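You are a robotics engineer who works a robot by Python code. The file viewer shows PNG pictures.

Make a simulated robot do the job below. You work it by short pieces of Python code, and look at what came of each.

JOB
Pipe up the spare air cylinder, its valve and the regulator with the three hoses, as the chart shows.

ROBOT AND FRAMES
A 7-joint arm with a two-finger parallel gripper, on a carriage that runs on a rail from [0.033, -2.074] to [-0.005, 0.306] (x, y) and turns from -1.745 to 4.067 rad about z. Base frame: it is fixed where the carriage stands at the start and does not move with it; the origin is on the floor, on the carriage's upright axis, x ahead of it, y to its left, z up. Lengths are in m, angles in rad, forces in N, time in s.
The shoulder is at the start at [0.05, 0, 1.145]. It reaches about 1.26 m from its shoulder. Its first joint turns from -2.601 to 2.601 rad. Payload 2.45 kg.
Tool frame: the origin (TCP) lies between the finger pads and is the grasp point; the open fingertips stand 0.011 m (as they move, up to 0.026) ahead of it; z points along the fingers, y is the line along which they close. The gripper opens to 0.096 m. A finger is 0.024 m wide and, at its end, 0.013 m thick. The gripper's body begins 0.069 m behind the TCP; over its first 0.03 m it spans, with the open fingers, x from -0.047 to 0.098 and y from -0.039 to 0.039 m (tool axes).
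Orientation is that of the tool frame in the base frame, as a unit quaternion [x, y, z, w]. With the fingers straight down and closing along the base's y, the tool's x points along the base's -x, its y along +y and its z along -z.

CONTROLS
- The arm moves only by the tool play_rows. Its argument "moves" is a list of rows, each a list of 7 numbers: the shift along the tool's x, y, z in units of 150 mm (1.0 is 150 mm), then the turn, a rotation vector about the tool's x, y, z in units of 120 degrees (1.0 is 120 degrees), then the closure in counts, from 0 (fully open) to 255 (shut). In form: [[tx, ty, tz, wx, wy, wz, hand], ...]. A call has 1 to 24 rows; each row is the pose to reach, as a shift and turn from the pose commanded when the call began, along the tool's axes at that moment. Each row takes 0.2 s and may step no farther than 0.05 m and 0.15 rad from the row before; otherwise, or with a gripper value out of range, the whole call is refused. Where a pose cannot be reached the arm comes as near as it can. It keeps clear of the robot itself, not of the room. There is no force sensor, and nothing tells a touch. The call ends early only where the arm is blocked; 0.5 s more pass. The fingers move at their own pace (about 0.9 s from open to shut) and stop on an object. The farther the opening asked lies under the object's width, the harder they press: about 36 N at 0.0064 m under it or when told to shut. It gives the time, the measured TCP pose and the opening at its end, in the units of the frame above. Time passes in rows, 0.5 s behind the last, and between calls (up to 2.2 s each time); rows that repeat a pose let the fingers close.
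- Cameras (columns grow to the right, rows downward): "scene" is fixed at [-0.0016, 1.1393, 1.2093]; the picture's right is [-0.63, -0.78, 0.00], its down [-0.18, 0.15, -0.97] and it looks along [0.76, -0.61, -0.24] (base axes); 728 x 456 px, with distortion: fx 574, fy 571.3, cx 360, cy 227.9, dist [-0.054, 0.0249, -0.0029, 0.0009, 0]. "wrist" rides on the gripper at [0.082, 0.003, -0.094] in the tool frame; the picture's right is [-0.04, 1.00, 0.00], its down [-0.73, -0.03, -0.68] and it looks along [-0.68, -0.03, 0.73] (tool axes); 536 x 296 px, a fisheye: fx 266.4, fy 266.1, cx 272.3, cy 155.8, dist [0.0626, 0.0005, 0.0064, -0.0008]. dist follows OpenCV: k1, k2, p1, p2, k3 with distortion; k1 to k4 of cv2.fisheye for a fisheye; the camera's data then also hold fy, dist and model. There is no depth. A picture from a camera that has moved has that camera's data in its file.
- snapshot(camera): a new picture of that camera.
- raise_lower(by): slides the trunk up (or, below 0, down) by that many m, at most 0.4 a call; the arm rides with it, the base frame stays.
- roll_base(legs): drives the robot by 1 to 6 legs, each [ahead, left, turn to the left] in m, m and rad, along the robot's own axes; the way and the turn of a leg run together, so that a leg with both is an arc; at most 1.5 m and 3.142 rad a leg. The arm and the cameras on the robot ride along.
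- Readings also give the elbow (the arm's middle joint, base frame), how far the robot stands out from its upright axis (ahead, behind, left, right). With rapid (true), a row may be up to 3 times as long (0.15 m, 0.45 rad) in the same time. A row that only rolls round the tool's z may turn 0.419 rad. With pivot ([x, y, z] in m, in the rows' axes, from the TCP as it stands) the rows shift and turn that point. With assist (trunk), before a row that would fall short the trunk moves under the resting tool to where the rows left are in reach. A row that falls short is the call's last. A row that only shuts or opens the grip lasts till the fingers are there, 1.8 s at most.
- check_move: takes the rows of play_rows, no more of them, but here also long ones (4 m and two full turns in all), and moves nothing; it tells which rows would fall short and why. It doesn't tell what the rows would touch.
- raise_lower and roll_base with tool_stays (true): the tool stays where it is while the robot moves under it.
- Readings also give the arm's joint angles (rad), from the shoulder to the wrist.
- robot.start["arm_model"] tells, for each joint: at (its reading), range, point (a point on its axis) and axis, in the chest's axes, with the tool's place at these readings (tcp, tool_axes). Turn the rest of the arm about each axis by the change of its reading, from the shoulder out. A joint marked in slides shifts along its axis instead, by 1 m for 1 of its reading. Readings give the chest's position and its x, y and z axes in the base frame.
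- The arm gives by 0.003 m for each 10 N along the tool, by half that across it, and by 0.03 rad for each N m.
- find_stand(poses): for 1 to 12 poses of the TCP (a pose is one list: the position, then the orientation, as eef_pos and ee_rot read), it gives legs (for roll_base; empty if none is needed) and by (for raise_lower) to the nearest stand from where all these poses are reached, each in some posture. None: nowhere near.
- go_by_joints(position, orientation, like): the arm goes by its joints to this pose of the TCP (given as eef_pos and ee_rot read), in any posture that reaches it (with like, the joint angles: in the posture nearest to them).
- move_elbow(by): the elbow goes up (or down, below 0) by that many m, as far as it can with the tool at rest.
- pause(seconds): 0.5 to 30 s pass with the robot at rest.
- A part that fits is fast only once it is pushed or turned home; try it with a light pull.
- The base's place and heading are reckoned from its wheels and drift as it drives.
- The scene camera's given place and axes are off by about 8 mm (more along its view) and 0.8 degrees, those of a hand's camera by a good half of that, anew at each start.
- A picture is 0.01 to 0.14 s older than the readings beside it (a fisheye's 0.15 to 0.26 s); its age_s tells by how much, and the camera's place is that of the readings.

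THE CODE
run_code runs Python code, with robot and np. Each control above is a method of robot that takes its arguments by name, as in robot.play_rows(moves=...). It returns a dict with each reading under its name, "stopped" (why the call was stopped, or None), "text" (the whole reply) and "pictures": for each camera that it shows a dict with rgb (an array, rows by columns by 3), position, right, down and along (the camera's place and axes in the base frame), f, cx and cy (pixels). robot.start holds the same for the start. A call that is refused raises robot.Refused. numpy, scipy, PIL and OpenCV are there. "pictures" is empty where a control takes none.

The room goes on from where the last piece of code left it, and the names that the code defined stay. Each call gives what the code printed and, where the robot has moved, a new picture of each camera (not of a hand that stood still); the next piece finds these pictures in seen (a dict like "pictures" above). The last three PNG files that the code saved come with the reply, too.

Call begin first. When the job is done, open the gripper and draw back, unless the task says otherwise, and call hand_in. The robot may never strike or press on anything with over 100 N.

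Request:
begin()

```text
The code runs in /workdir/runs/start0.
t: 0.0
eef_pos: [0.6801, 0.0083, 1.155]
ee_rot: [0.0, 1.0, 0.0, 0.0]
grip_width: 0.0961
joint angles: [-0.014, 1.918, 0.105, 0.105, 0.0, -1.918, 0.014]
elbow: [0.5867, 0.0105, 1.3404]
trunk travel left (down, up): [-0.65, 0.06]
robot x, y, heading: [-0.0014, 0.0007, -0.004]
stands out: [0.726, 0.219, 0.517, 2.286]
chest position: [-0.0008, -0.0004, 1.1453]
chest axes: [[1.0, 0.0, 0.0], [0.0, 1.0, 0.0], [0.0, 0.0, 1.0]]
at 0 s; pictures: scene, wrist
```

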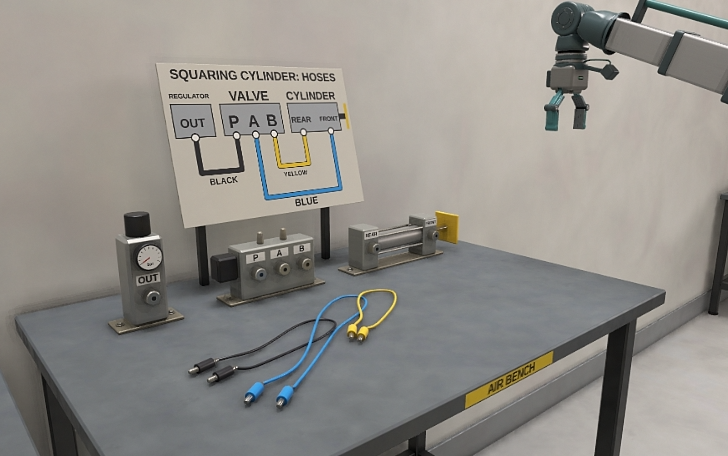

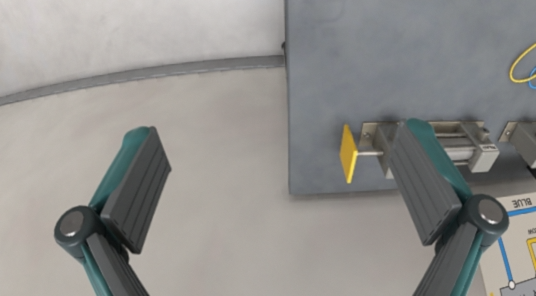

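```python
import cv2, json
from PIL import Image
s=robot.start
print(s.keys())
for k,v in s.items():
    if k not in('pictures','text'): print(k,v)
for c,p in s['pictures'].items():
    print(c,{k:v for k,v in p.items() if k!='rgb'})
im=s['pictures']['scene']['rgb']
Image.fromarray(im[40:430,90:480]).resize((1170,1170),Image.LANCZOS).save('a.png')
```

```text
dict_keys(['stopped', 'text', 't', 'eef_pos', 'ee_rot', 'grip_width', 'joint angles', 'elbow', 'trunk travel left (down, up)', 'robot x, y, heading', 'stands out', 'chest position', 'chest axes', 'pictures', 'arm_model'])
stopped None
t 0.0
eef_pos [0.6801, 0.0083, 1.155]
ee_rot [0.0, 1.0, 0.0, 0.0]
grip_width 0.0961
joint angles [-0.014, 1.918, 0.105, 0.105, 0.0, -1.918, 0.014]
elbow [0.5867, 0.0105, 1.3404]
trunk travel left (down, up) [-0.65, 0.06]
robot x, y, heading [-0.0014, 0.0007, -0.004]
stands out [0.726, 0.219, 0.517, 2.286]
chest position [-0.0008, -0.0004, 1.1453]
chest axes [[1.0, 0.0, 0.0], [0.0, 1.0, 0.0], [0.0, 0.0, 1.0]]
arm_model {'at': [-0.01379, 1.91777, 0.10455, 0.10455, 0.0, -1.91759, 0.01361], 'range': [[-2.56563, 2.56563], [0.66323, 2.40855], [0.0, 0.29671], [0.0, 0.29671], [-2.86234, 2.86234], [-2.00713, 2.00713], [-3.00197, 3.00197]], 'point': [[0.05, 0.0, -0.13], [0.05, 0.0, 0.0], [0.4681, 0.0058, 0.1512], [0.5853, 0.0074, 0.1935], [0.5853, 0.0074, 0.1935], [0.6793, 0.0087, 0.2275], [0.6793, 0.0087, 0.1625]], 'axis': [[0.0, 0.0, -1.0], [0.0138, -0.9999, 0.0], [0.9403, 0.013, 0.34], [0.9403, 0.013, 0.34], [0.9403, 0.013, 0.34], [0.0138, -0.9999, 0.0], [0.0, 0.0, -1.0]], 'slides': [False, False, True, True, False, False, False], 'tcp': [0.6793, 0.0087, 0.0109], 'tool_axes': [[-1.0, -0.0001, 0.0], [-0.0001, 1.0, 0.0], [0.0, 0.0, -1.0]]}
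scene {'position': array([-0.0016,  1.1393,  1.2093]), 'right': array([-0.6276, -0.7786,  0.    ]), 'down': array([-0.184 ,  0.1483, -0.9717]), 'along': array([ 0.7565, -0.6098, -0.2363]), 'f': 574.0, 'cx': 360.0, 'cy': 227.9, 'fy': 571.3, 'dist': array([-0.054 ,  0.0249, -0.0029,  0.0009,  0.    ]), 'model': 'radial', 'age_s': 0.104}
wrist {'position': array([0.5974, 0.0109, 1.2488]), 'right': array([3.980e-02, 9.992e-01, 7.000e-04]), 'down': array([ 0.7341, -0.0297,  0.6783]), 'along': array([ 0.6779, -0.0265, -0.7347]), 'f': 266.4, 'cx': 272.3, 'cy': 155.8, 'fy': 266.1, 'dist': array([ 0.0626,  0.0005,  0.0064, -0.0008]), 'model': 'fisheye', 'age_s': 0.159}
at 0 s; pictures: a.png
```

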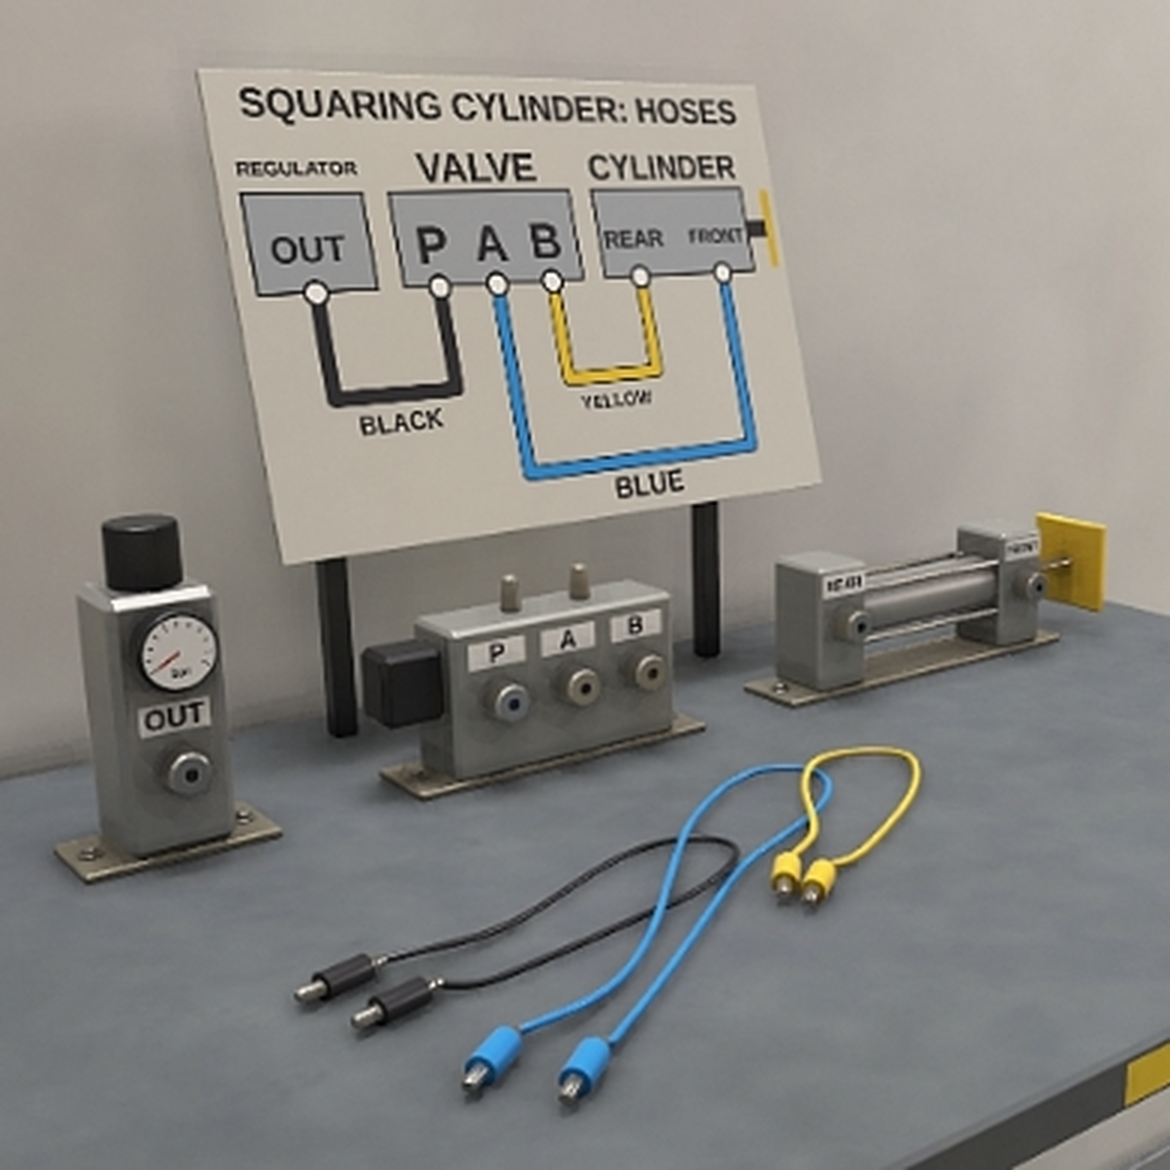

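```python
from scipy.spatial.transform import Rotation as Rot
from scipy.optimize import least_squares
np.set_printoptions(precision=4,suppress=True,linewidth=150)
def camR(p): return np.array([p['right'],p['down'],p['along']]).T
def camK(p): return np.array([[p['f'],0,p['cx']],[0,p['fy'],p['cy']],[0,0,1.]])
def ray(p,uv):
    uv=np.array(uv,float).reshape(1,1,2)
    if p['model']=='fisheye': n=cv2.fisheye.undistortPoints(uv,camK(p),np.array(p['dist'],float).reshape(4,1))
    else: n=cv2.undistortPoints(uv,camK(p),np.array(p['dist'],float))
    d=camR(p)@np.array([n[0,0,0],n[0,0,1],1.]); return np.array(p['position'],float),d/np.linalg.norm(d)
def proj(p,X):
    X=np.array(X,float).reshape(-1,3); c=np.linalg.solve(camR(p),(X-p['position']).T).T
    if p['model']=='fisheye':
        r=np.hypot(c[:,0],c[:,1]); th=np.arctan2(r,c[:,2]); k=p['dist']
        td=th*(1+k[0]*th**2+k[1]*th**4+k[2]*th**6+k[3]*th**8); s=td/np.maximum(r,1e-12)
        return np.c_[p['f']*c[:,0]*s+p['cx'],p['fy']*c[:,1]*s+p['cy']]
    u,_=cv2.projectPoints(c,np.zeros(3),np.zeros(3),camK(p),np.array(p['dist'],float)); return u.reshape(-1,2)
def onz(p,uv,z):
    o,d=ray(p,uv); return o+d*(z-o[2])/d[2]
def tri(obs):
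    A=np.zeros((3,3));b=np.zeros(3)
    for p,uv in obs:
        o,d=ray(p,uv);M=np.eye(3)-np.outer(d,d);A+=M;b+=M@o
    X=np.linalg.solve(A,b)
    return X,[ (proj(p,X)[0]-uv).round(1) for p,uv in obs]
def crop(p,box,sc,name,grid=True):
    from PIL import ImageDraw
    rgb=p['rgb'] if isinstance(p,dict) else p
    x0,y0,x1,y1=box
    im=Image.fromarray(rgb[y0:y1,x0:x1]).resize(((x1-x0)*sc,(y1-y0)*sc),Image.BICUBIC)
    if grid:
        d=ImageDraw.Draw(im); st=10 if sc>=5 else 20
        for x in range((x0//st+1)*st,x1,st):
            X=(x-x0+.5)*sc; d.line([X,0,X,8],fill=(255,0,0)); d.text((X-8,9),str(x),fill=(255,0,0))
        for y in range((y0//st+1)*st,y1,st):
            Y=(y-y0+.5)*sc; d.line([0,Y,8,Y],fill=(255,0,0)); d.text((10,Y-5),str(y),fill=(255,0,0))
    if name: im.save(name)
    return im
S0=s['pictures']['scene'];W0=s['pictures']['wrist']
crop(S0,(320,190,480,290),6,'a.png');crop(W0,(320,100,536,220),5,'b.png')
```

```text
at 0 s; pictures: a.png, b.png
```

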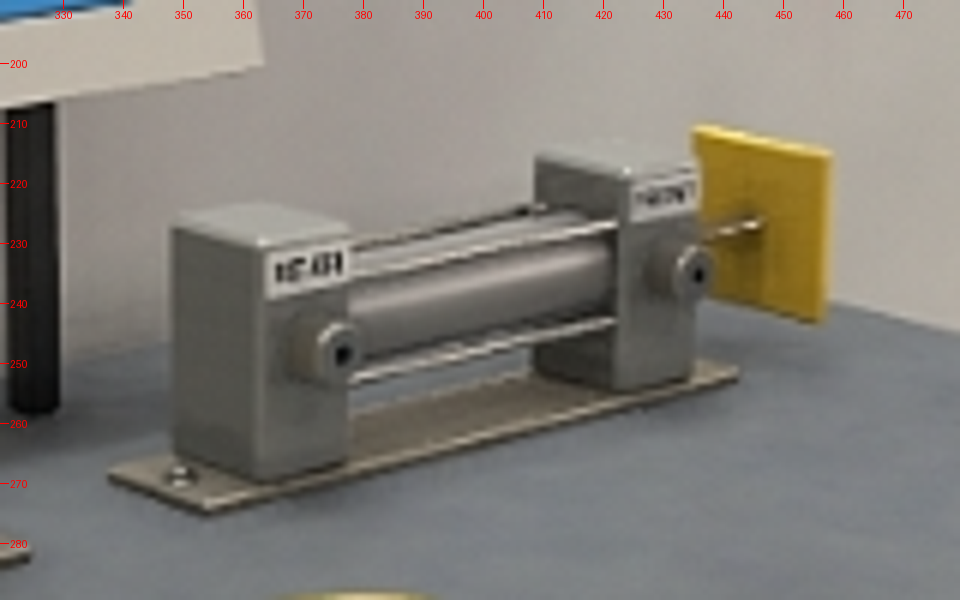

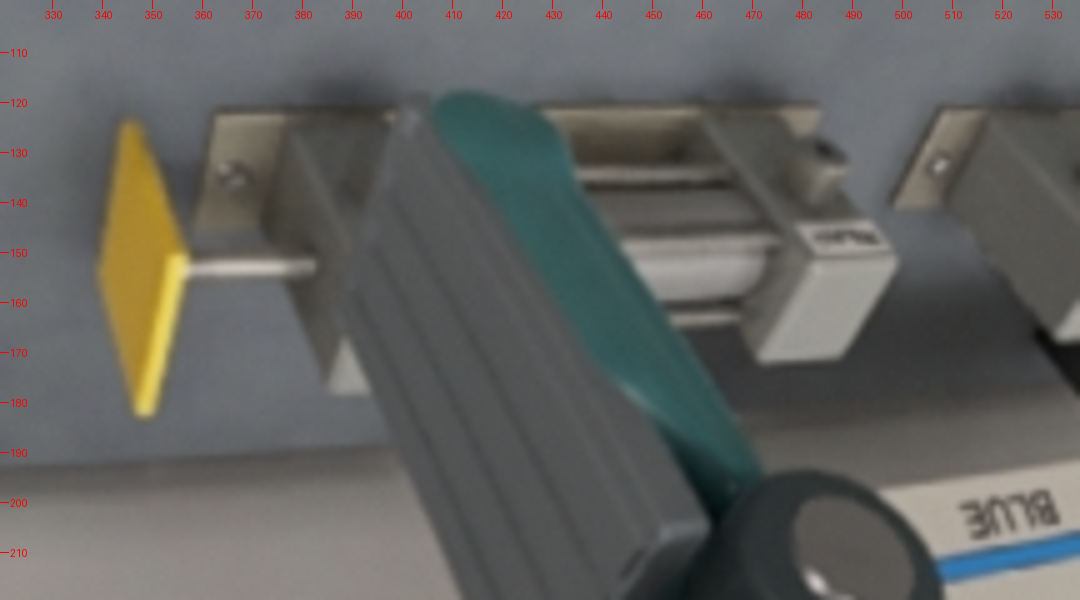

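```python
for a,b in [((457,214.5),(354,150)),((436,210.5),(349,182)),((456,243),(346,124)),((376.3,248.3),(485,130)),((354,274),(483,121)),((442,251.5),(363,121.5))]:
    print(tri([(S0,a),(W0,b)]))
```

```text
(array([0.8854, 0.1339, 0.9233]), [array([-1.1, -1.2]), array([-0.9, -2.1])])
(array([0.9562, 0.1347, 0.9255]), [array([-2. , -2.7]), array([-1.6, -4.2])])
(array([0.8835, 0.1351, 0.8534]), [array([-1. , -0.9]), array([-0.7, -1.6])])
(array([0.8593, 0.4087, 0.8985]), [array([-2.3, -3.2]), array([-1.7, -3.8])])
(array([0.877 , 0.4518, 0.8461]), [array([-1.9, -2.5]), array([-1.2, -2.8])])
(array([0.8907, 0.1741, 0.8372]), [array([-0.8, -0.7]), array([-0.5, -1.2])])
at 0 s; pictures: none, as the robot has not moved
```

```python
zt=0.838
for n,uv in dict(k1=(203,365),k2=(221,374),b1=(255,393),b2=(285,396),y1=(352,332),y2=(363,335),kloop=(335,323),bloop=(365,300),yloop=(394,293),
  regb=(119,334),regb2=(184,317),valb=(230,306),valb2=(325,282),c1=(16,315),c2=(665,291),c3=(460,241),pole1=(204,285),pole2=(325,258)).items():
    print(n,onz(S0,uv,zt+(0.008 if n[0] in 'kby' else 0)))
print(robot.start['text'])
```

```text
k1 [0.6798 0.863  0.846 ]
k2 [0.6414 0.855  0.846 ]
b1 [0.5706 0.8437 0.846 ]
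b2 [0.5417 0.8185 0.846 ]
y1 [0.6405 0.6375 0.846 ]
y2 [0.6213 0.6314 0.846 ]
kloop [0.685 0.637 0.846]
bloop [0.7345 0.5346 0.846 ]
yloop [0.729  0.4707 0.846 ]
regb [0.8732 0.9175 0.838 ]
regb2 [0.8772 0.8095 0.838 ]
valb [0.8756 0.7257 0.838 ]
valb2 [0.8771 0.5196 0.838 ]
c1 [1.0606 1.0339 0.838 ]
c2 [0.4253 0.0529 0.838 ]
c3 [0.9209 0.0741 0.838 ]
pole1 [1.0089 0.7149 0.838 ]
pole2 [1.0121 0.4234 0.838 ]
t: 0.0
eef_pos: [0.6801, 0.0083, 1.155]
ee_rot: [0.0, 1.0, 0.0, 0.0]
grip_width: 0.0961
joint angles: [-0.014, 1.918, 0.105, 0.105, 0.0, -1.918, 0.014]
elbow: [0.5867, 0.0105, 1.3404]
trunk travel left (down, up): [-0.65, 0.06]
robot x, y, heading: [-0.0014, 0.0007, -0.004]
stands out: [0.726, 0.219, 0.517, 2.286]
chest position: [-0.0008, -0.0004, 1.1453]
chest axes: [[1.0, 0.0, 0.0], [0.0, 1.0, 0.0], [0.0, 0.0, 1.0]]
at 0 s; pictures: none, as the robot has not moved
```

```python
st={'r':robot.start,'grip':0}
def upd(r):
    st['r']=r
    if r.get('stopped'): print('STOPPED',r['stopped'])
    return r
def pose():
    r=st['r']; return np.array(r['eef_pos'],float),Rot.from_quat(r['ee_rot'])
def show():
    r=st['r'];p,R=pose();print('t',r['t'],'p',p,'ypr',ypr(R),'w',r['grip_width'],'q',r['joint angles'])
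R0=Rot.from_quat([0,1,0,0])
def ori(yaw=0,pitch=0,roll=0):
    # yaw about base z (deg); pitch>0: fingers point forward (toward -tool x), roll about forward axis
    return Rot.from_euler('ZYX',[yaw,-pitch,roll],degrees=True)*R0
def ypr(R):
    e=(R*R0.inv()).as_euler('ZYX',degrees=True); return np.array([e[0],-e[1],e[2]]).round(2)
def mkrows(p0,Ra,wps,step,astep,grip):
    rows=[];pc,Rc=p0,Ra
    for (p1,R1) in wps:
        p1=np.array(p1,float); rv=(Rc.inv()*R1).as_rotvec()
        n=max(1,int(np.ceil(max(np.linalg.norm(p1-pc)/step,np.linalg.norm(rv)/astep))))
        for i in range(1,n+1):
            rows.append((pc+(p1-pc)*i/n,Rc*Rot.from_rotvec(rv*i/n)))
        pc,Rc=p1,R1
    return rows
def rel(p0,Ra,p,R,g):
    return [float(v) for v in Ra.inv().apply(p-p0)/0.15]+[float(v) for v in (Ra.inv()*R).as_rotvec()/np.radians(120)]+[int(g)]
def path(wps,step=0.03,astep=0.12,grip=None,hold=0,**kw):
    if grip is not None: st['grip']=grip
    p0,Ra=pose(); ab=mkrows(p0,Ra,wps,step,astep,None); ab+= [ab[-1]]*hold
    while ab:
        ch,ab=ab[:22],ab[22:]
        r=upd(robot.play_rows(moves=[rel(p0,Ra,p,R,st['grip']) for p,R in ch],**kw))
        if r.get('stopped'): print(r['text']); break
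        p0,Ra=ch[-1]
    return r
def move(p=None,R=None,**kw):
    p0,Ra=pose(); return path([(p0 if p is None else p,Ra if R is None else R)],**kw)
def grip(g,n=1):
    st['grip']=g; return upd(robot.play_rows(moves=[[0,0,0,0,0,0,int(g)]]*n))
def snap(c):
    r=robot.snapshot(camera=c); return r['pictures'][c]
r=upd(robot.roll_base(legs=[[0,0.29,0]]));print(r['text'])
```

```text
t: 2.2
eef_pos: [0.6746, 0.2894, 1.156]
ee_rot: [0.001, 1.0, 0.0, 0.0]
grip_width: 0.0961
joint angles: [-0.014, 1.918, 0.105, 0.105, 0.0, -1.918, 0.014]
elbow: [0.5835, 0.2887, 1.3388]
trunk travel left (down, up): [-0.65, 0.06]
robot x, y, heading: [-0.0051, 0.2797, -0.0]
stands out: [0.726, 0.218, 0.325, 2.568]
chest position: [-0.0047, 0.2819, 1.1444]
chest axes: [[1.0, -0.0016, 0.0002], [0.0016, 1.0, -0.0002], [-0.0002, 0.0002, 1.0]]
at 2 s; pictures: scene, wrist
```

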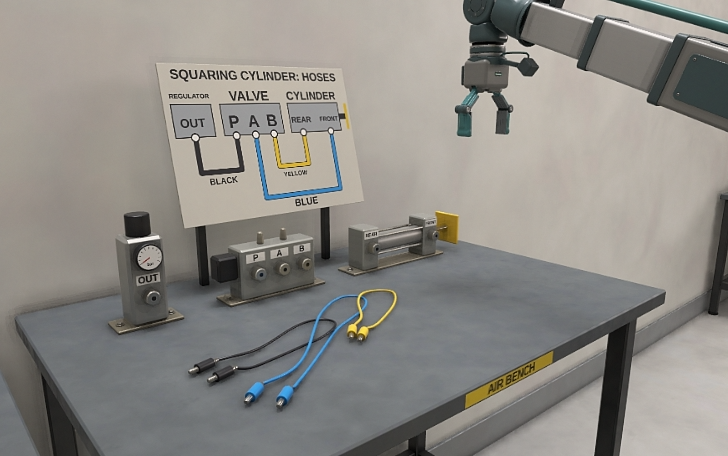

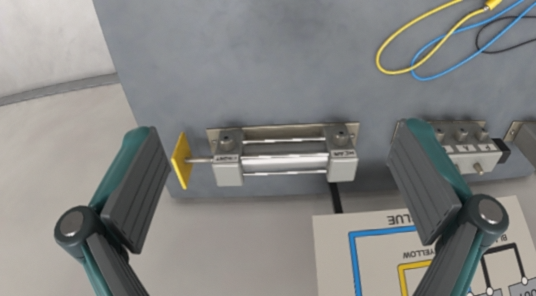

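```python
views=[]
def look(name=None,sc=2):
    r=robot.snapshot(camera='wrist'); p=r['pictures']['wrist']
    rr=r if 'eef_pos' in r else st['r']
    p['tp']=np.array(rr['eef_pos']);p['tq']=np.array(rr['ee_rot']);p['w']=rr['grip_width']
    views.append(p)
    if name: crop(p,(0,0,536,296),sc,name)
    print('view',len(views)-1); return p
move([0.60,0.70,1.03],ori(0,-15));show()
v=look('a.png',3)
print(robot.snapshot(camera='wrist').keys())
```

```text
t 5.8 p [0.6005 0.6997 1.0307] ypr [ -0.13 -14.82  -0.13] w 0.0961 q [-0.602, 1.698, 0.143, 0.143, 0.154, -1.911, 0.637]
view 0
dict_keys(['stopped', 'text', 'taken', 'pictures'])
at 6 s; pictures: scene, wrist, a.png
```

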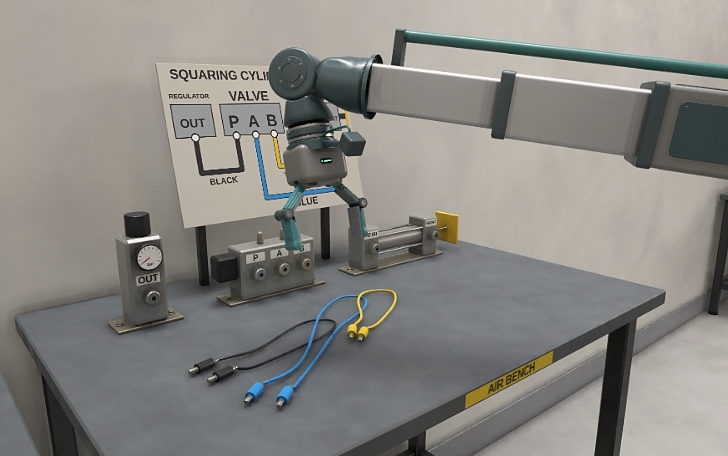

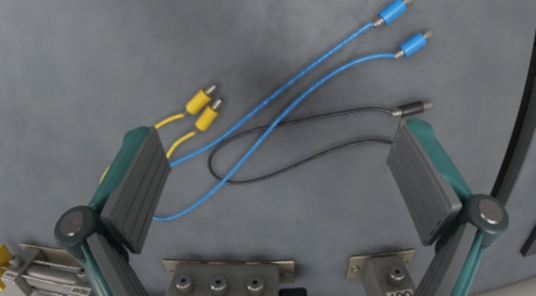

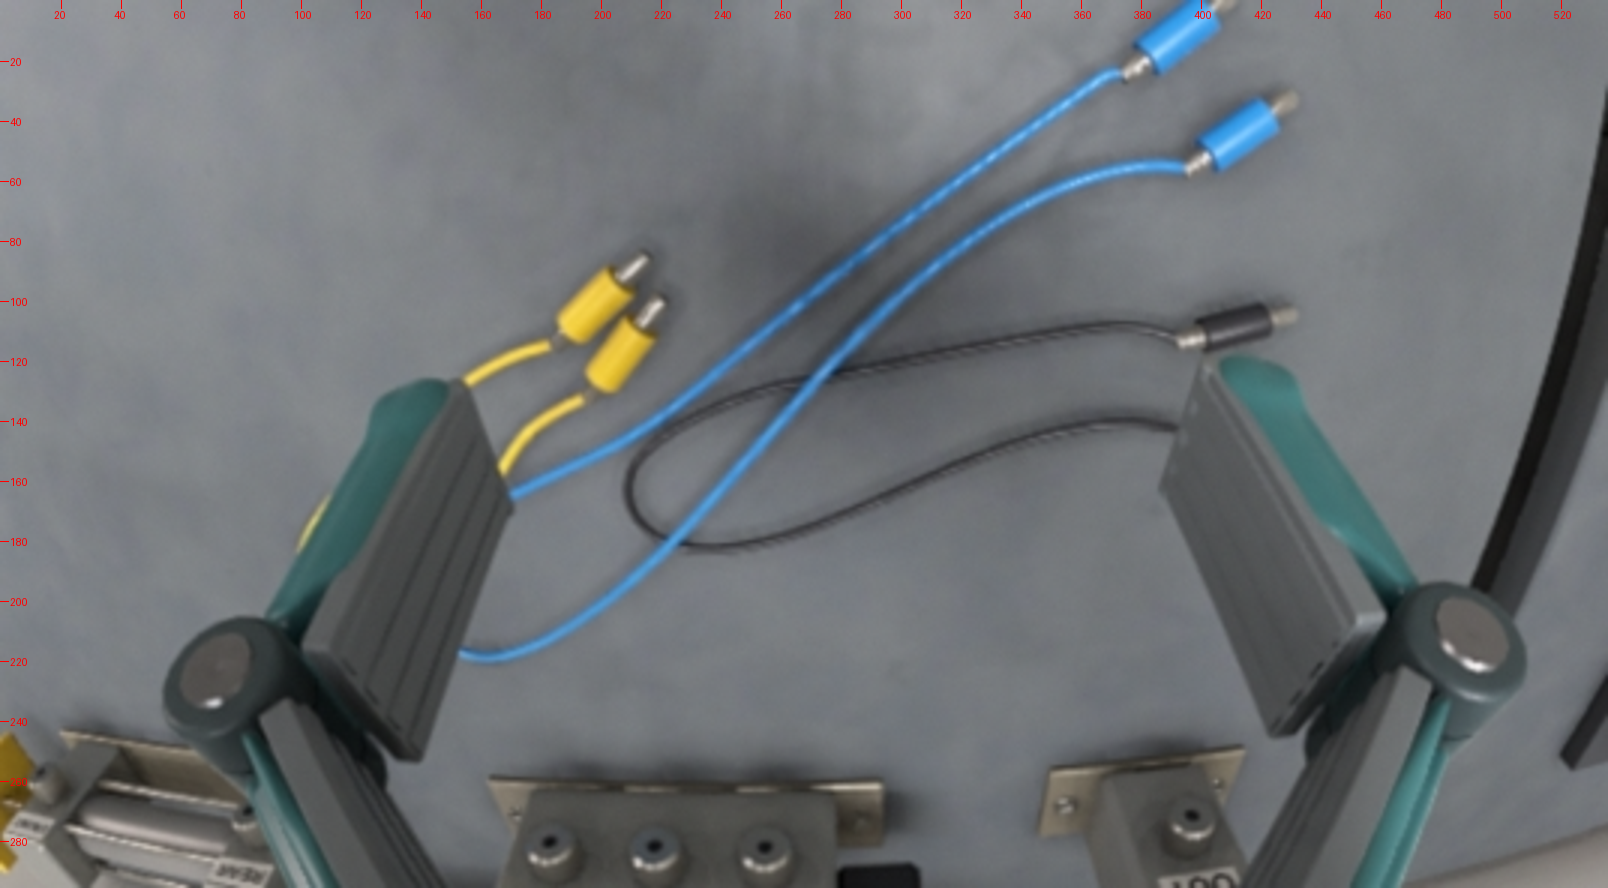

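```python
move([0.76,0.63,0.95],ori(0,15),hold=2);show()
v=look('a.png',3)
move([0.78,0.63,0.91],ori(0,30),hold=2);show()
v=look('b.png',3)
```

```text
t 7.9 p [0.76   0.6309 0.9456] ypr [ 0.   14.82  0.  ] w 0.0961 q [-0.489, 1.585, 0.143, 0.143, -0.122, -1.356, 0.499]
view 1
t 9.7 p [0.7791 0.63   0.9113] ypr [ 0.22 30.02  0.06] w 0.0961 q [-0.508, 1.506, 0.127, 0.127, -0.278, -1.054, 0.585]
view 2
at 10 s; pictures: scene, wrist, a.png, b.png
```

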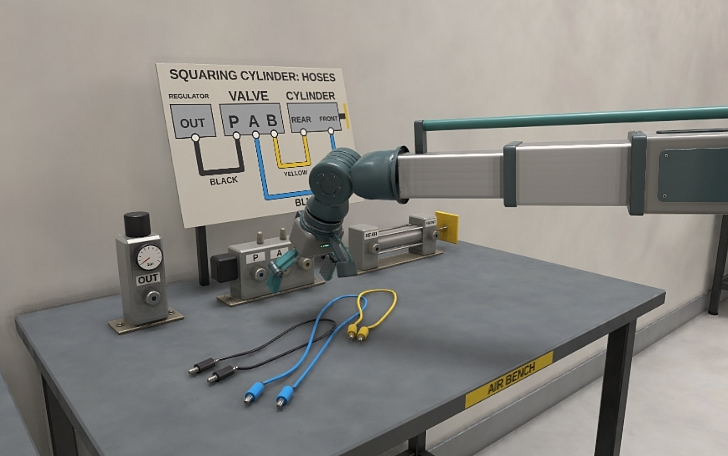

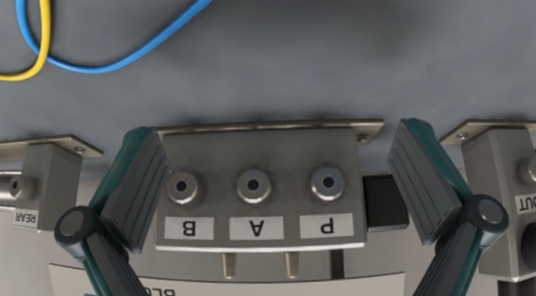

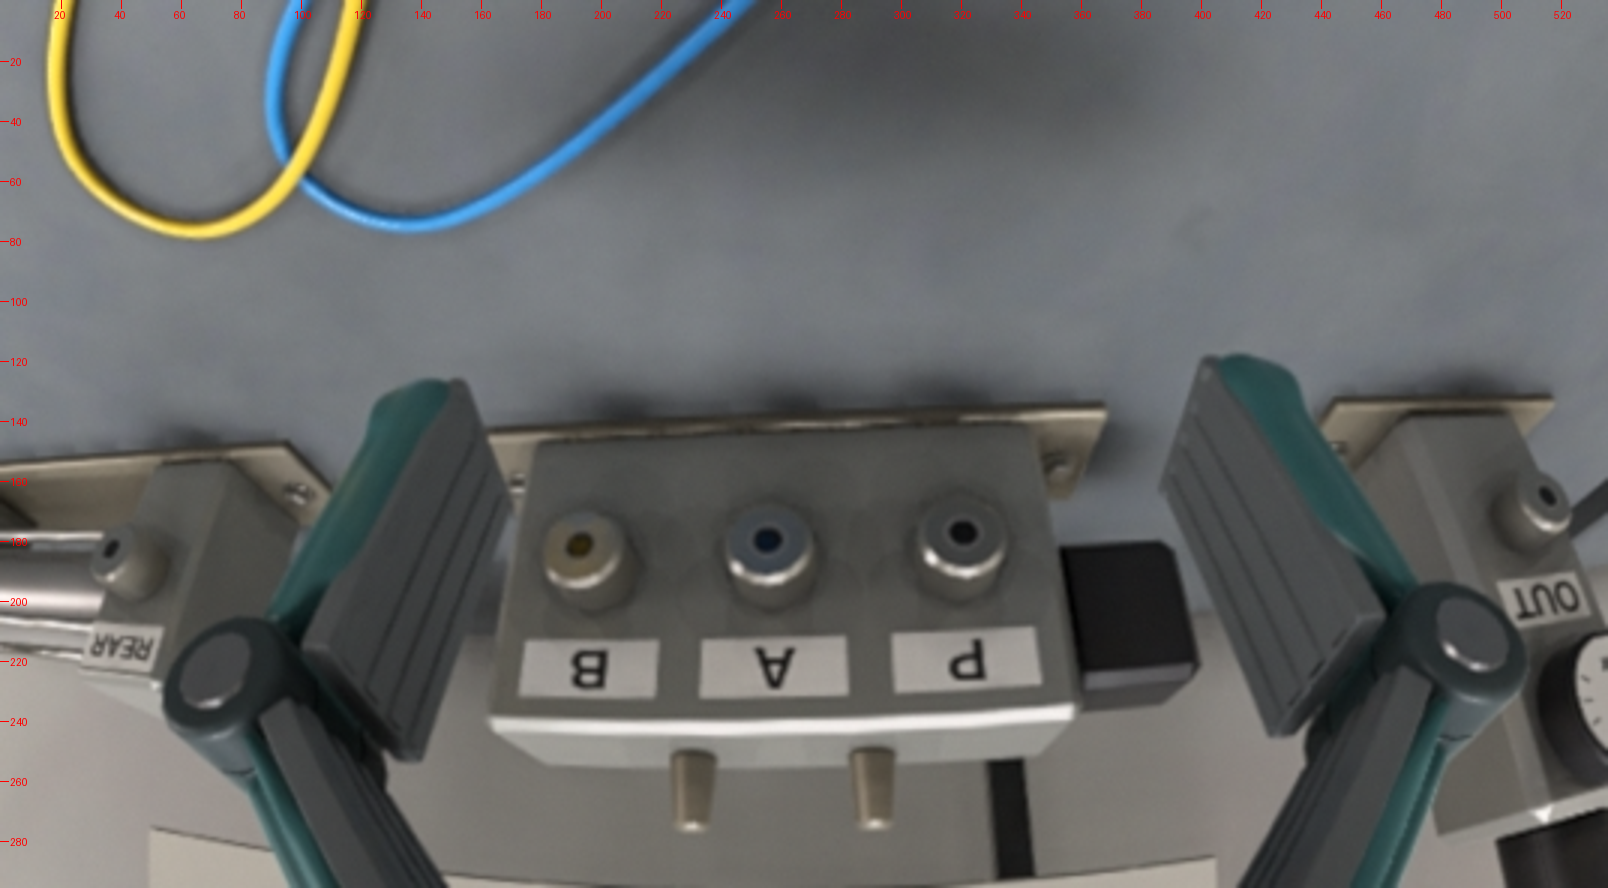

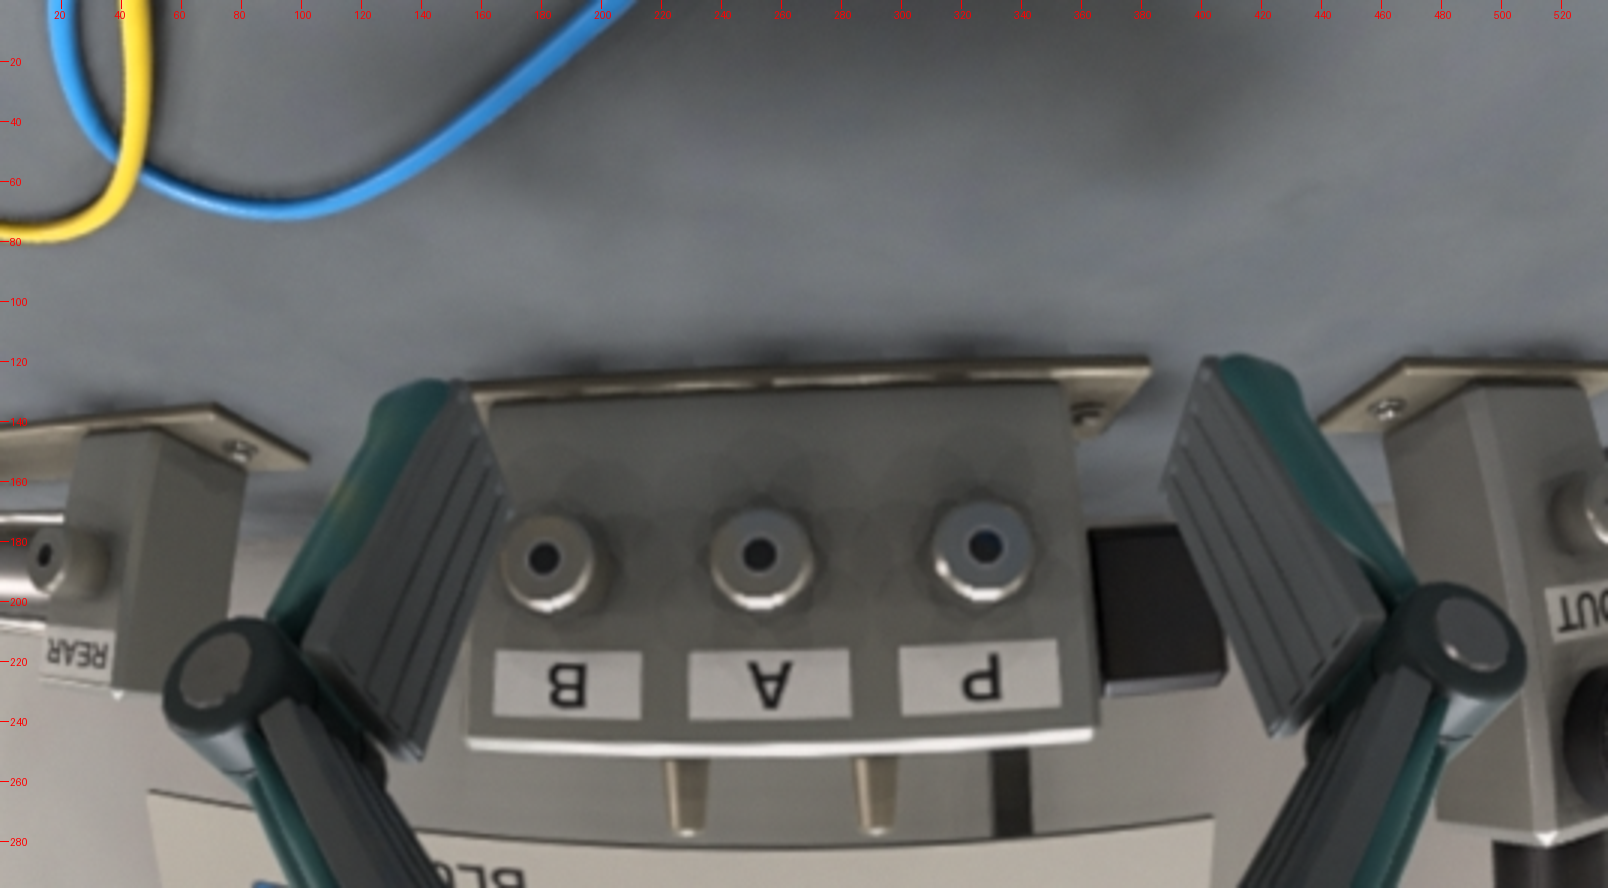

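```python
def settle():
    r=upd(robot.pause(seconds=0.6)); return r
settle();show()
def vis(p,R):
    move(p,R,hold=1);a=pose()[0];settle();print(np.array(p),a-p,pose()[0]-p,ypr(R),ypr(pose()[1]));return look()
vis([0.77,0.60,0.93],ori(25,10))
vis([0.77,0.66,0.93],ori(-25,10))
vis([0.80,0.63,0.94],ori(0,-5))
vis([0.77,0.63,0.95],ori(0,20,20))
vis([0.77,0.63,0.95],ori(0,20,-20))
def sheet(ids,name,cols=2,sc=1.5):
    ims=[cv2.resize(views[i]['rgb'],None,fx=sc,fy=sc,interpolation=cv2.INTER_CUBIC) for i in ids]
    for im,i in zip(ims,ids): cv2.putText(im,str(i),(5,25),0,0.9,(255,0,0),2)
    while len(ims)%cols: ims.append(ims[0]*0)
    Image.fromarray(np.vstack([np.hstack(ims[i:i+cols]) for i in range(0,len(ims),cols)])).save(name)
sheet(range(3,8),'a.png')
```

```text
t 10.3 p [0.7791 0.63   0.9113] ypr [ 0.22 30.02  0.06] w 0.0961 q [-0.508, 1.506, 0.127, 0.127, -0.278, -1.054, 0.585]
[0.77 0.6  0.93] [ 0.0006 -0.0003  0.0006] [ 0.0004 -0.0005  0.0004] [25. 10.  0.] [25.04  9.85 -0.07]
view 3
[0.77 0.66 0.93] [0.001  0.0007 0.0021] [0.001  0.0006 0.002 ] [-25.  10.  -0.] [-25.29   9.86   0.09]
view 4
[0.8  0.63 0.94] [-0.0017 -0.0011 -0.0012] [-0.0016 -0.0008 -0.0015] [ 0. -5.  0.] [ 0.23 -4.7   0.01]
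view 5
[0.77 0.63 0.95] [ 0.0005 -0.0002  0.0005] [ 0.0003 -0.0004  0.0005] [ 0. 20. 20.] [-0.23 19.84 20.04]
view 6
[0.77 0.63 0.95] [0.0002 0.0031 0.0011] [0.0004 0.003  0.0009] [ -0.  20. -20.] [ -0.08  20.24 -19.87]
view 7
at 22 s; pictures: scene, wrist, a.png
```

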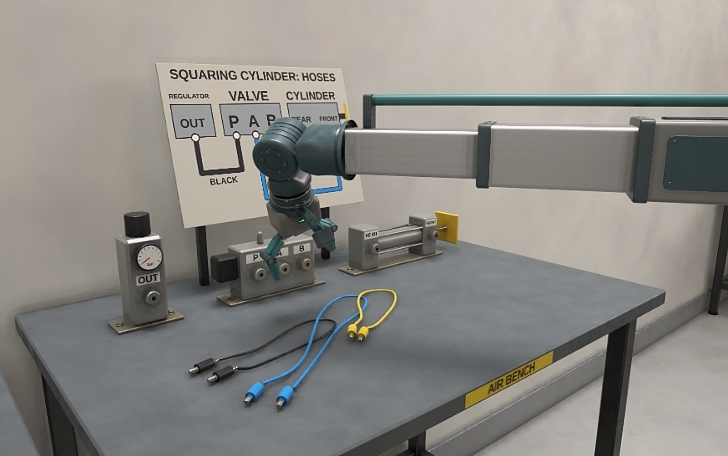

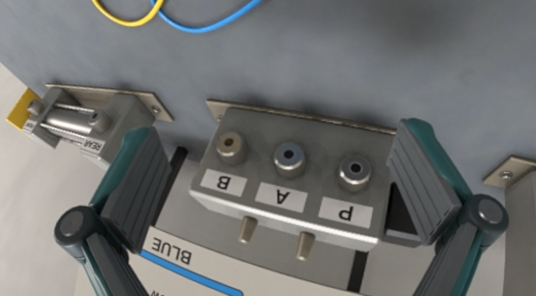

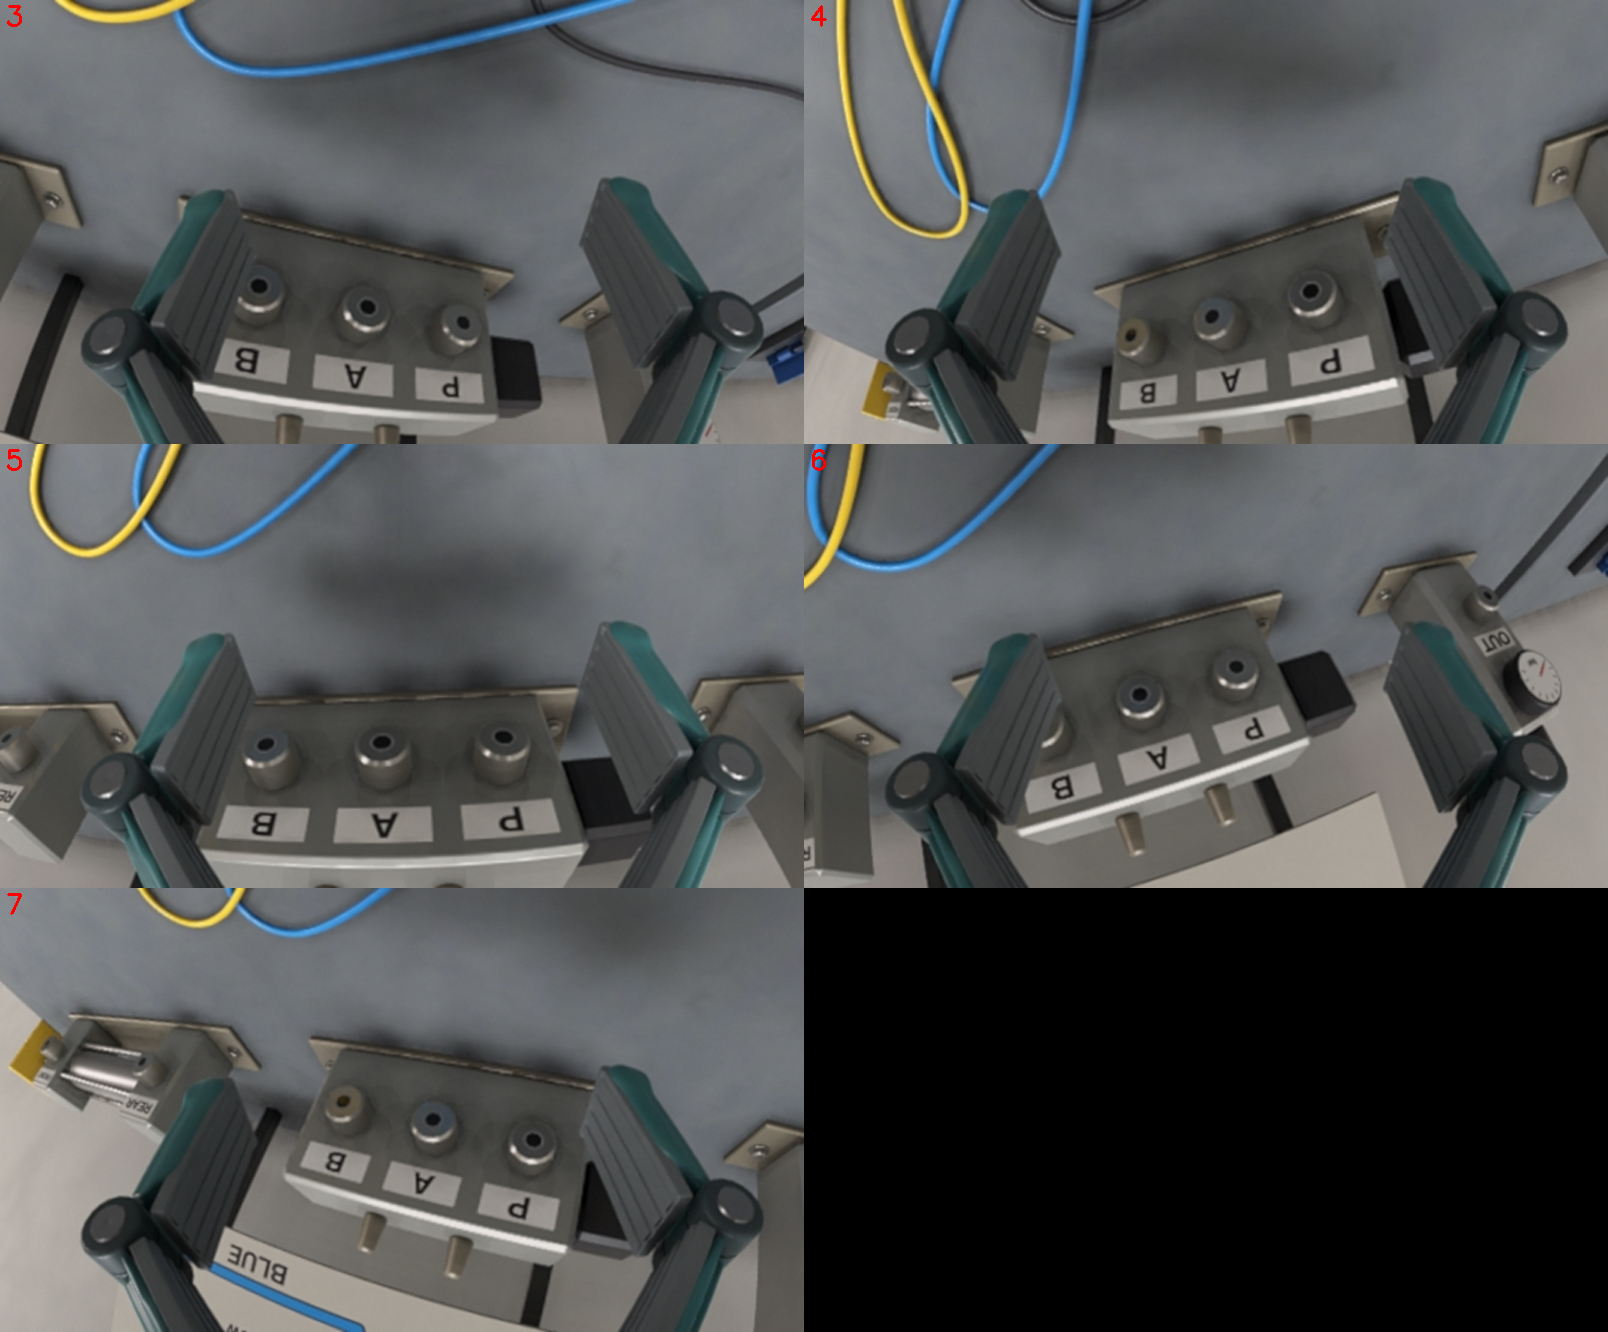

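```python
st['c']=pose(); log=[]
def path(wps,step=0.03,astep=0.12,grip=None,hold=0,**kw):
    if grip is not None: st['grip']=grip
    p0,Ra=st['c']; ab=mkrows(p0,Ra,wps,step,astep,None); ab+= [ab[-1]]*hold
    while ab:
        ch,ab=ab[:24],ab[24:]
        r=upd(robot.play_rows(moves=[rel(p0,Ra,p,R,st['grip']) for p,R in ch],**kw))
        if r.get('stopped'):
            print(r['text']); st['c']=pose(); raise RuntimeError('stopped')
        p0,Ra=ch[-1]; st['c']=(p0,Ra)
    p,R=pose(); log.append(np.r_[(p-p0)*1000,np.degrees((R*Ra.inv()).as_rotvec())])
    return r
def move(p=None,R=None,**kw):
    p0,Ra=st['c']; return path([(p0 if p is None else p,Ra if R is None else R)],**kw)
def vis(p,R,name=None):
    move(p,R,hold=1);settle();print(np.array(p),ypr(R),'err',log[-1].round(2));return look(name,3)
move([0.74,0.75,0.96],ori(0,15))
vis([0.77,0.86,0.93],ori(0,20))
vis([0.77,0.83,0.92],ori(25,10))
vis([0.77,0.89,0.92],ori(-25,10))
vis([0.79,0.86,0.92],ori(0,0))
move([0.74,0.86,0.96],ori(0,10))
move([0.74,0.42,0.96],ori(0,10))
vis([0.78,0.41,0.92],ori(0,25))
vis([0.77,0.37,0.92],ori(25,10))
vis([0.77,0.44,0.92],ori(-25,10))
vis([0.80,0.41,0.93],ori(0,-3))
sheet(range(8,16),'a.png')
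```

```text
[0.77 0.86 0.93] [ 0. 20.  0.] err [-0.9  -3.9  -2.5  -0.17  0.19  0.32]
view 8
[0.77 0.83 0.92] [25. 10.  0.] err [ 0.6  -4.4  -1.   -0.26  0.06  0.26]
view 9
[0.77 0.89 0.92] [-25.  10.  -0.] err [ 0.2  -2.5  -1.4  -0.1   0.15  0.07]
view 10
[0.79 0.86 0.92] [ 0. -0.  0.] err [ 0.6  -2.2  -1.8  -0.    0.34  0.23]
view 11
[0.78 0.41 0.92] [ 0. 25.  0.] err [-1.   -1.7   0.   -0.07  0.18  0.34]
view 12
[0.77 0.37 0.92] [25. 10.  0.] err [ 1.   -1.4  -0.2  -0.03  0.11  0.28]
view 13
[0.77 0.44 0.92] [-25.  10.  -0.] err [ 1.3  -2.8  -0.3  -0.18  0.29 -0.06]
view 14
[0.8  0.41 0.93] [ 0. -3.  0.] err [ 0.   -2.2  -1.1  -0.22  0.21  0.46]
view 15
at 46 s; pictures: scene, wrist, a.png
```

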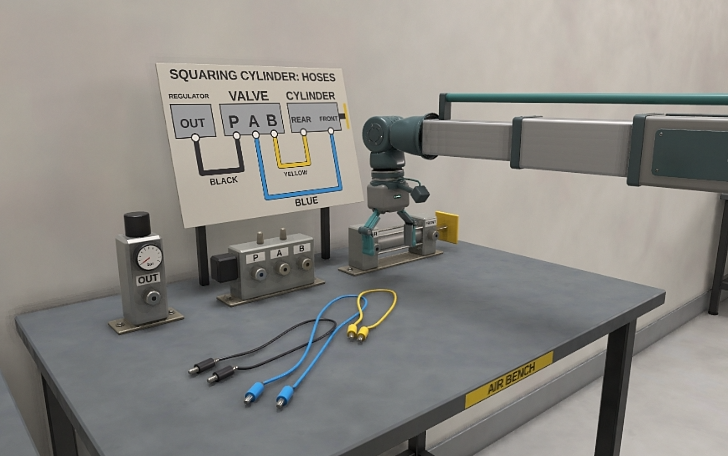

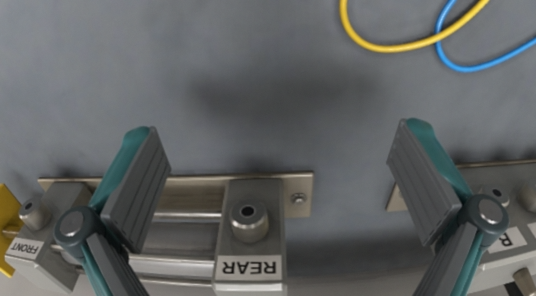

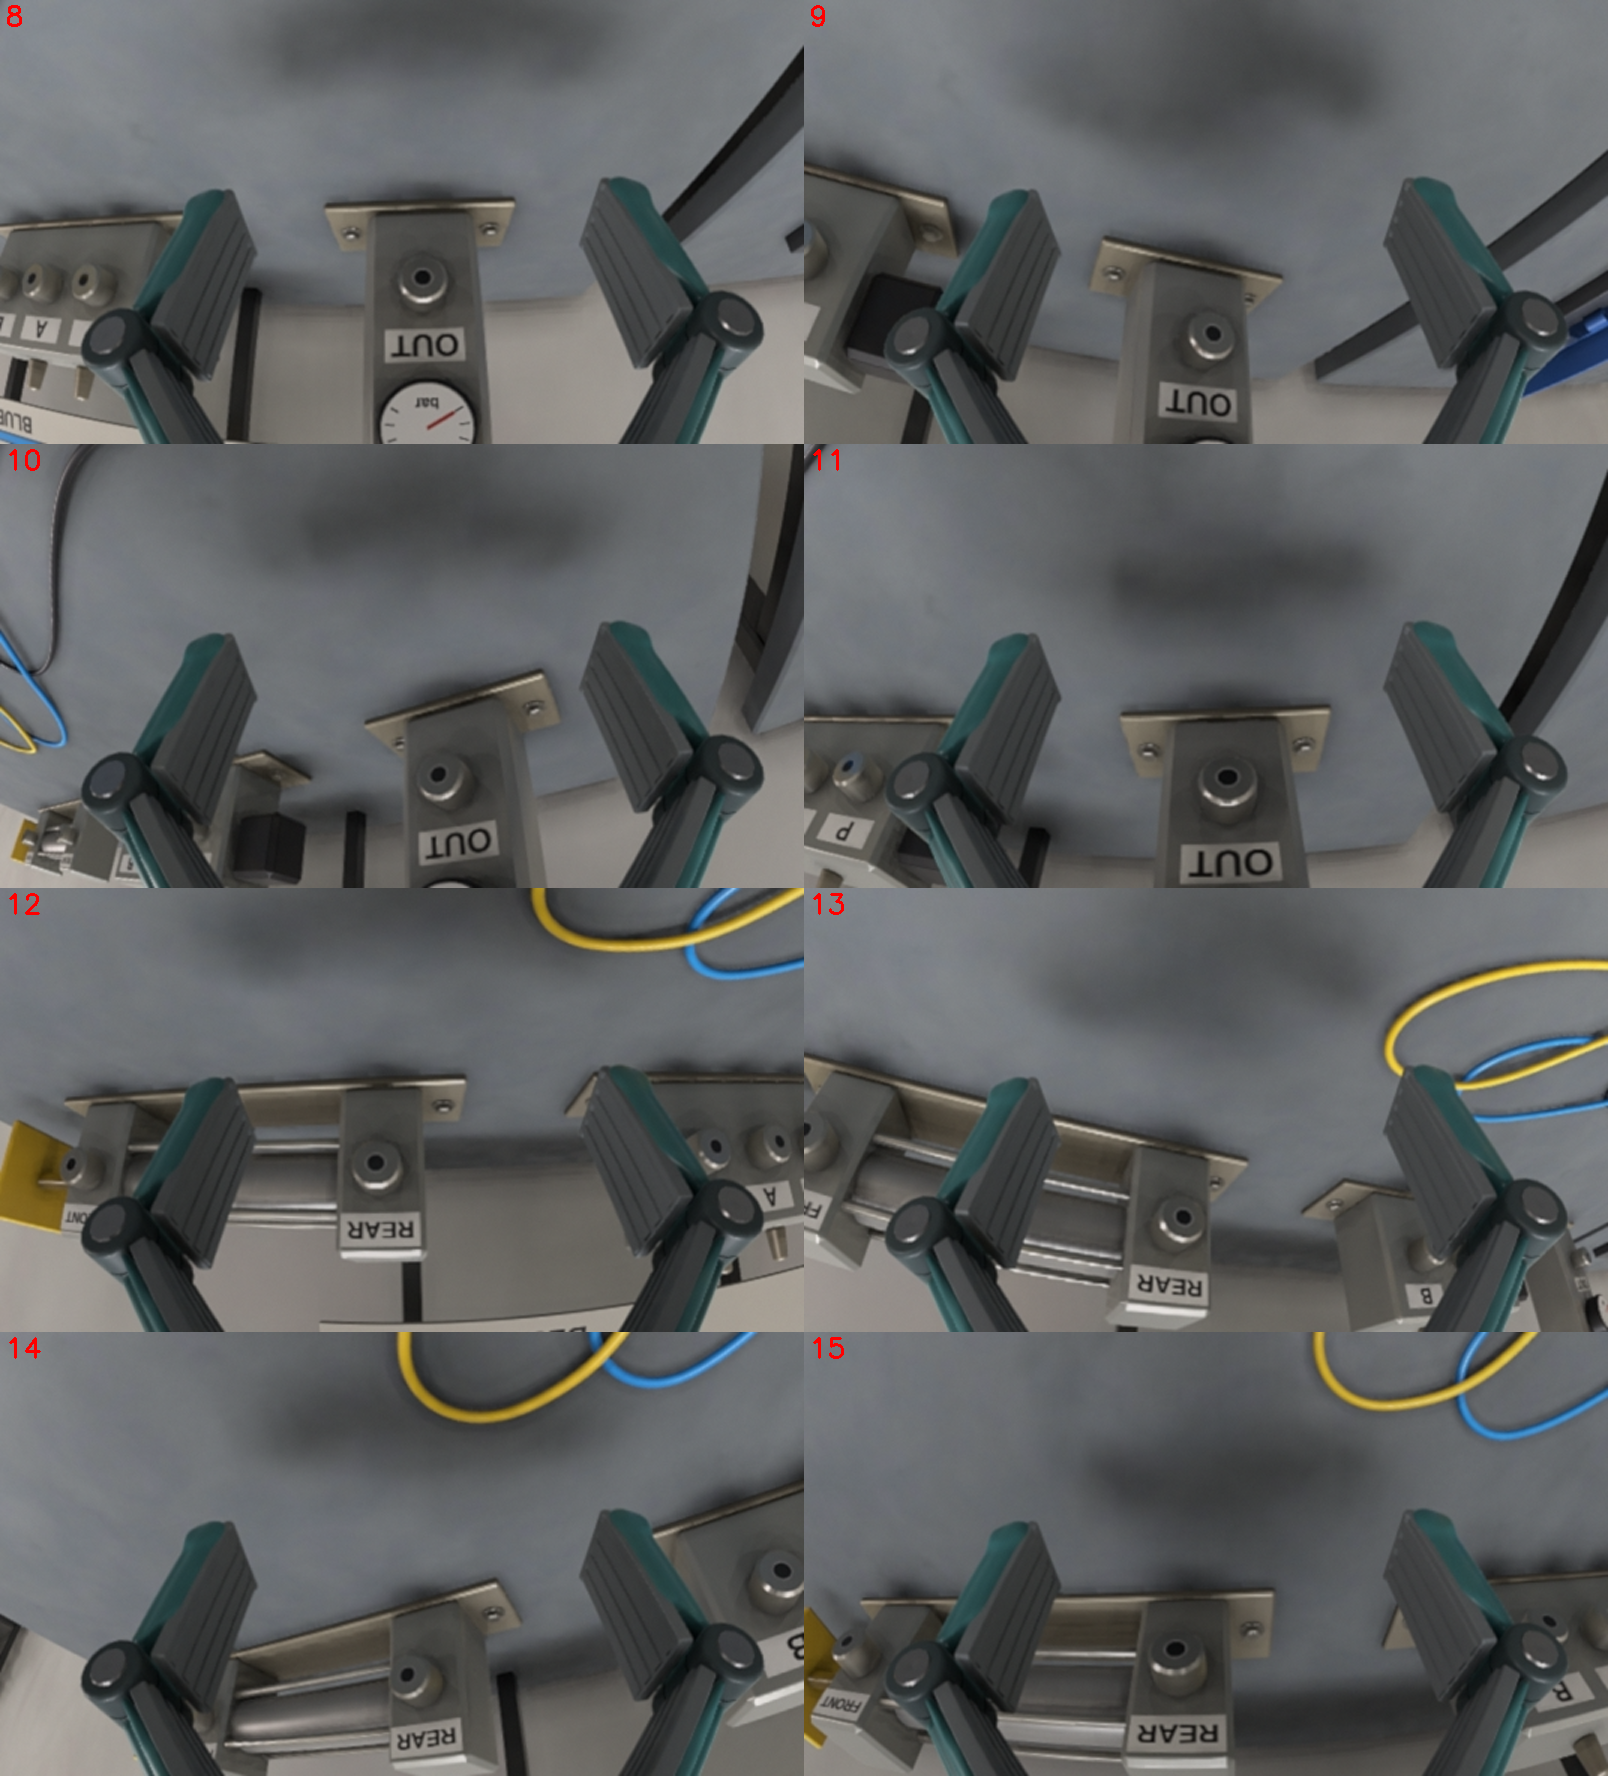

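```python
vis([0.74,0.31,0.96],ori(0,10))
vis([0.78,0.22,0.92],ori(0,25))
vis([0.77,0.19,0.92],ori(25,10))
vis([0.77,0.26,0.92],ori(-25,10))
vis([0.80,0.22,0.93],ori(0,-3))
sheet(range(16,21),'a.png')
```

```text
[0.74 0.31 0.96] [ 0. 10.  0.] err [-1.2  -4.4  -0.3  -0.12  0.02  0.1 ]
view 16
[0.78 0.22 0.92] [ 0. 25.  0.] err [-2.5  -3.1  -1.2   0.06  0.18  0.25]
view 17
[0.77 0.19 0.92] [25. 10.  0.] err [ 0.2  -0.8   0.7   0.05  0.25  0.3 ]
view 18
[0.77 0.26 0.92] [-25.  10.  -0.] err [ 2.6  -1.1   2.7  -0.15  0.05  0.29]
view 19
[0.8  0.22 0.93] [ 0. -3.  0.] err [ 0.3   0.1   1.5  -0.11  0.21  0.12]
view 20
at 57 s; pictures: scene, wrist, a.png
```

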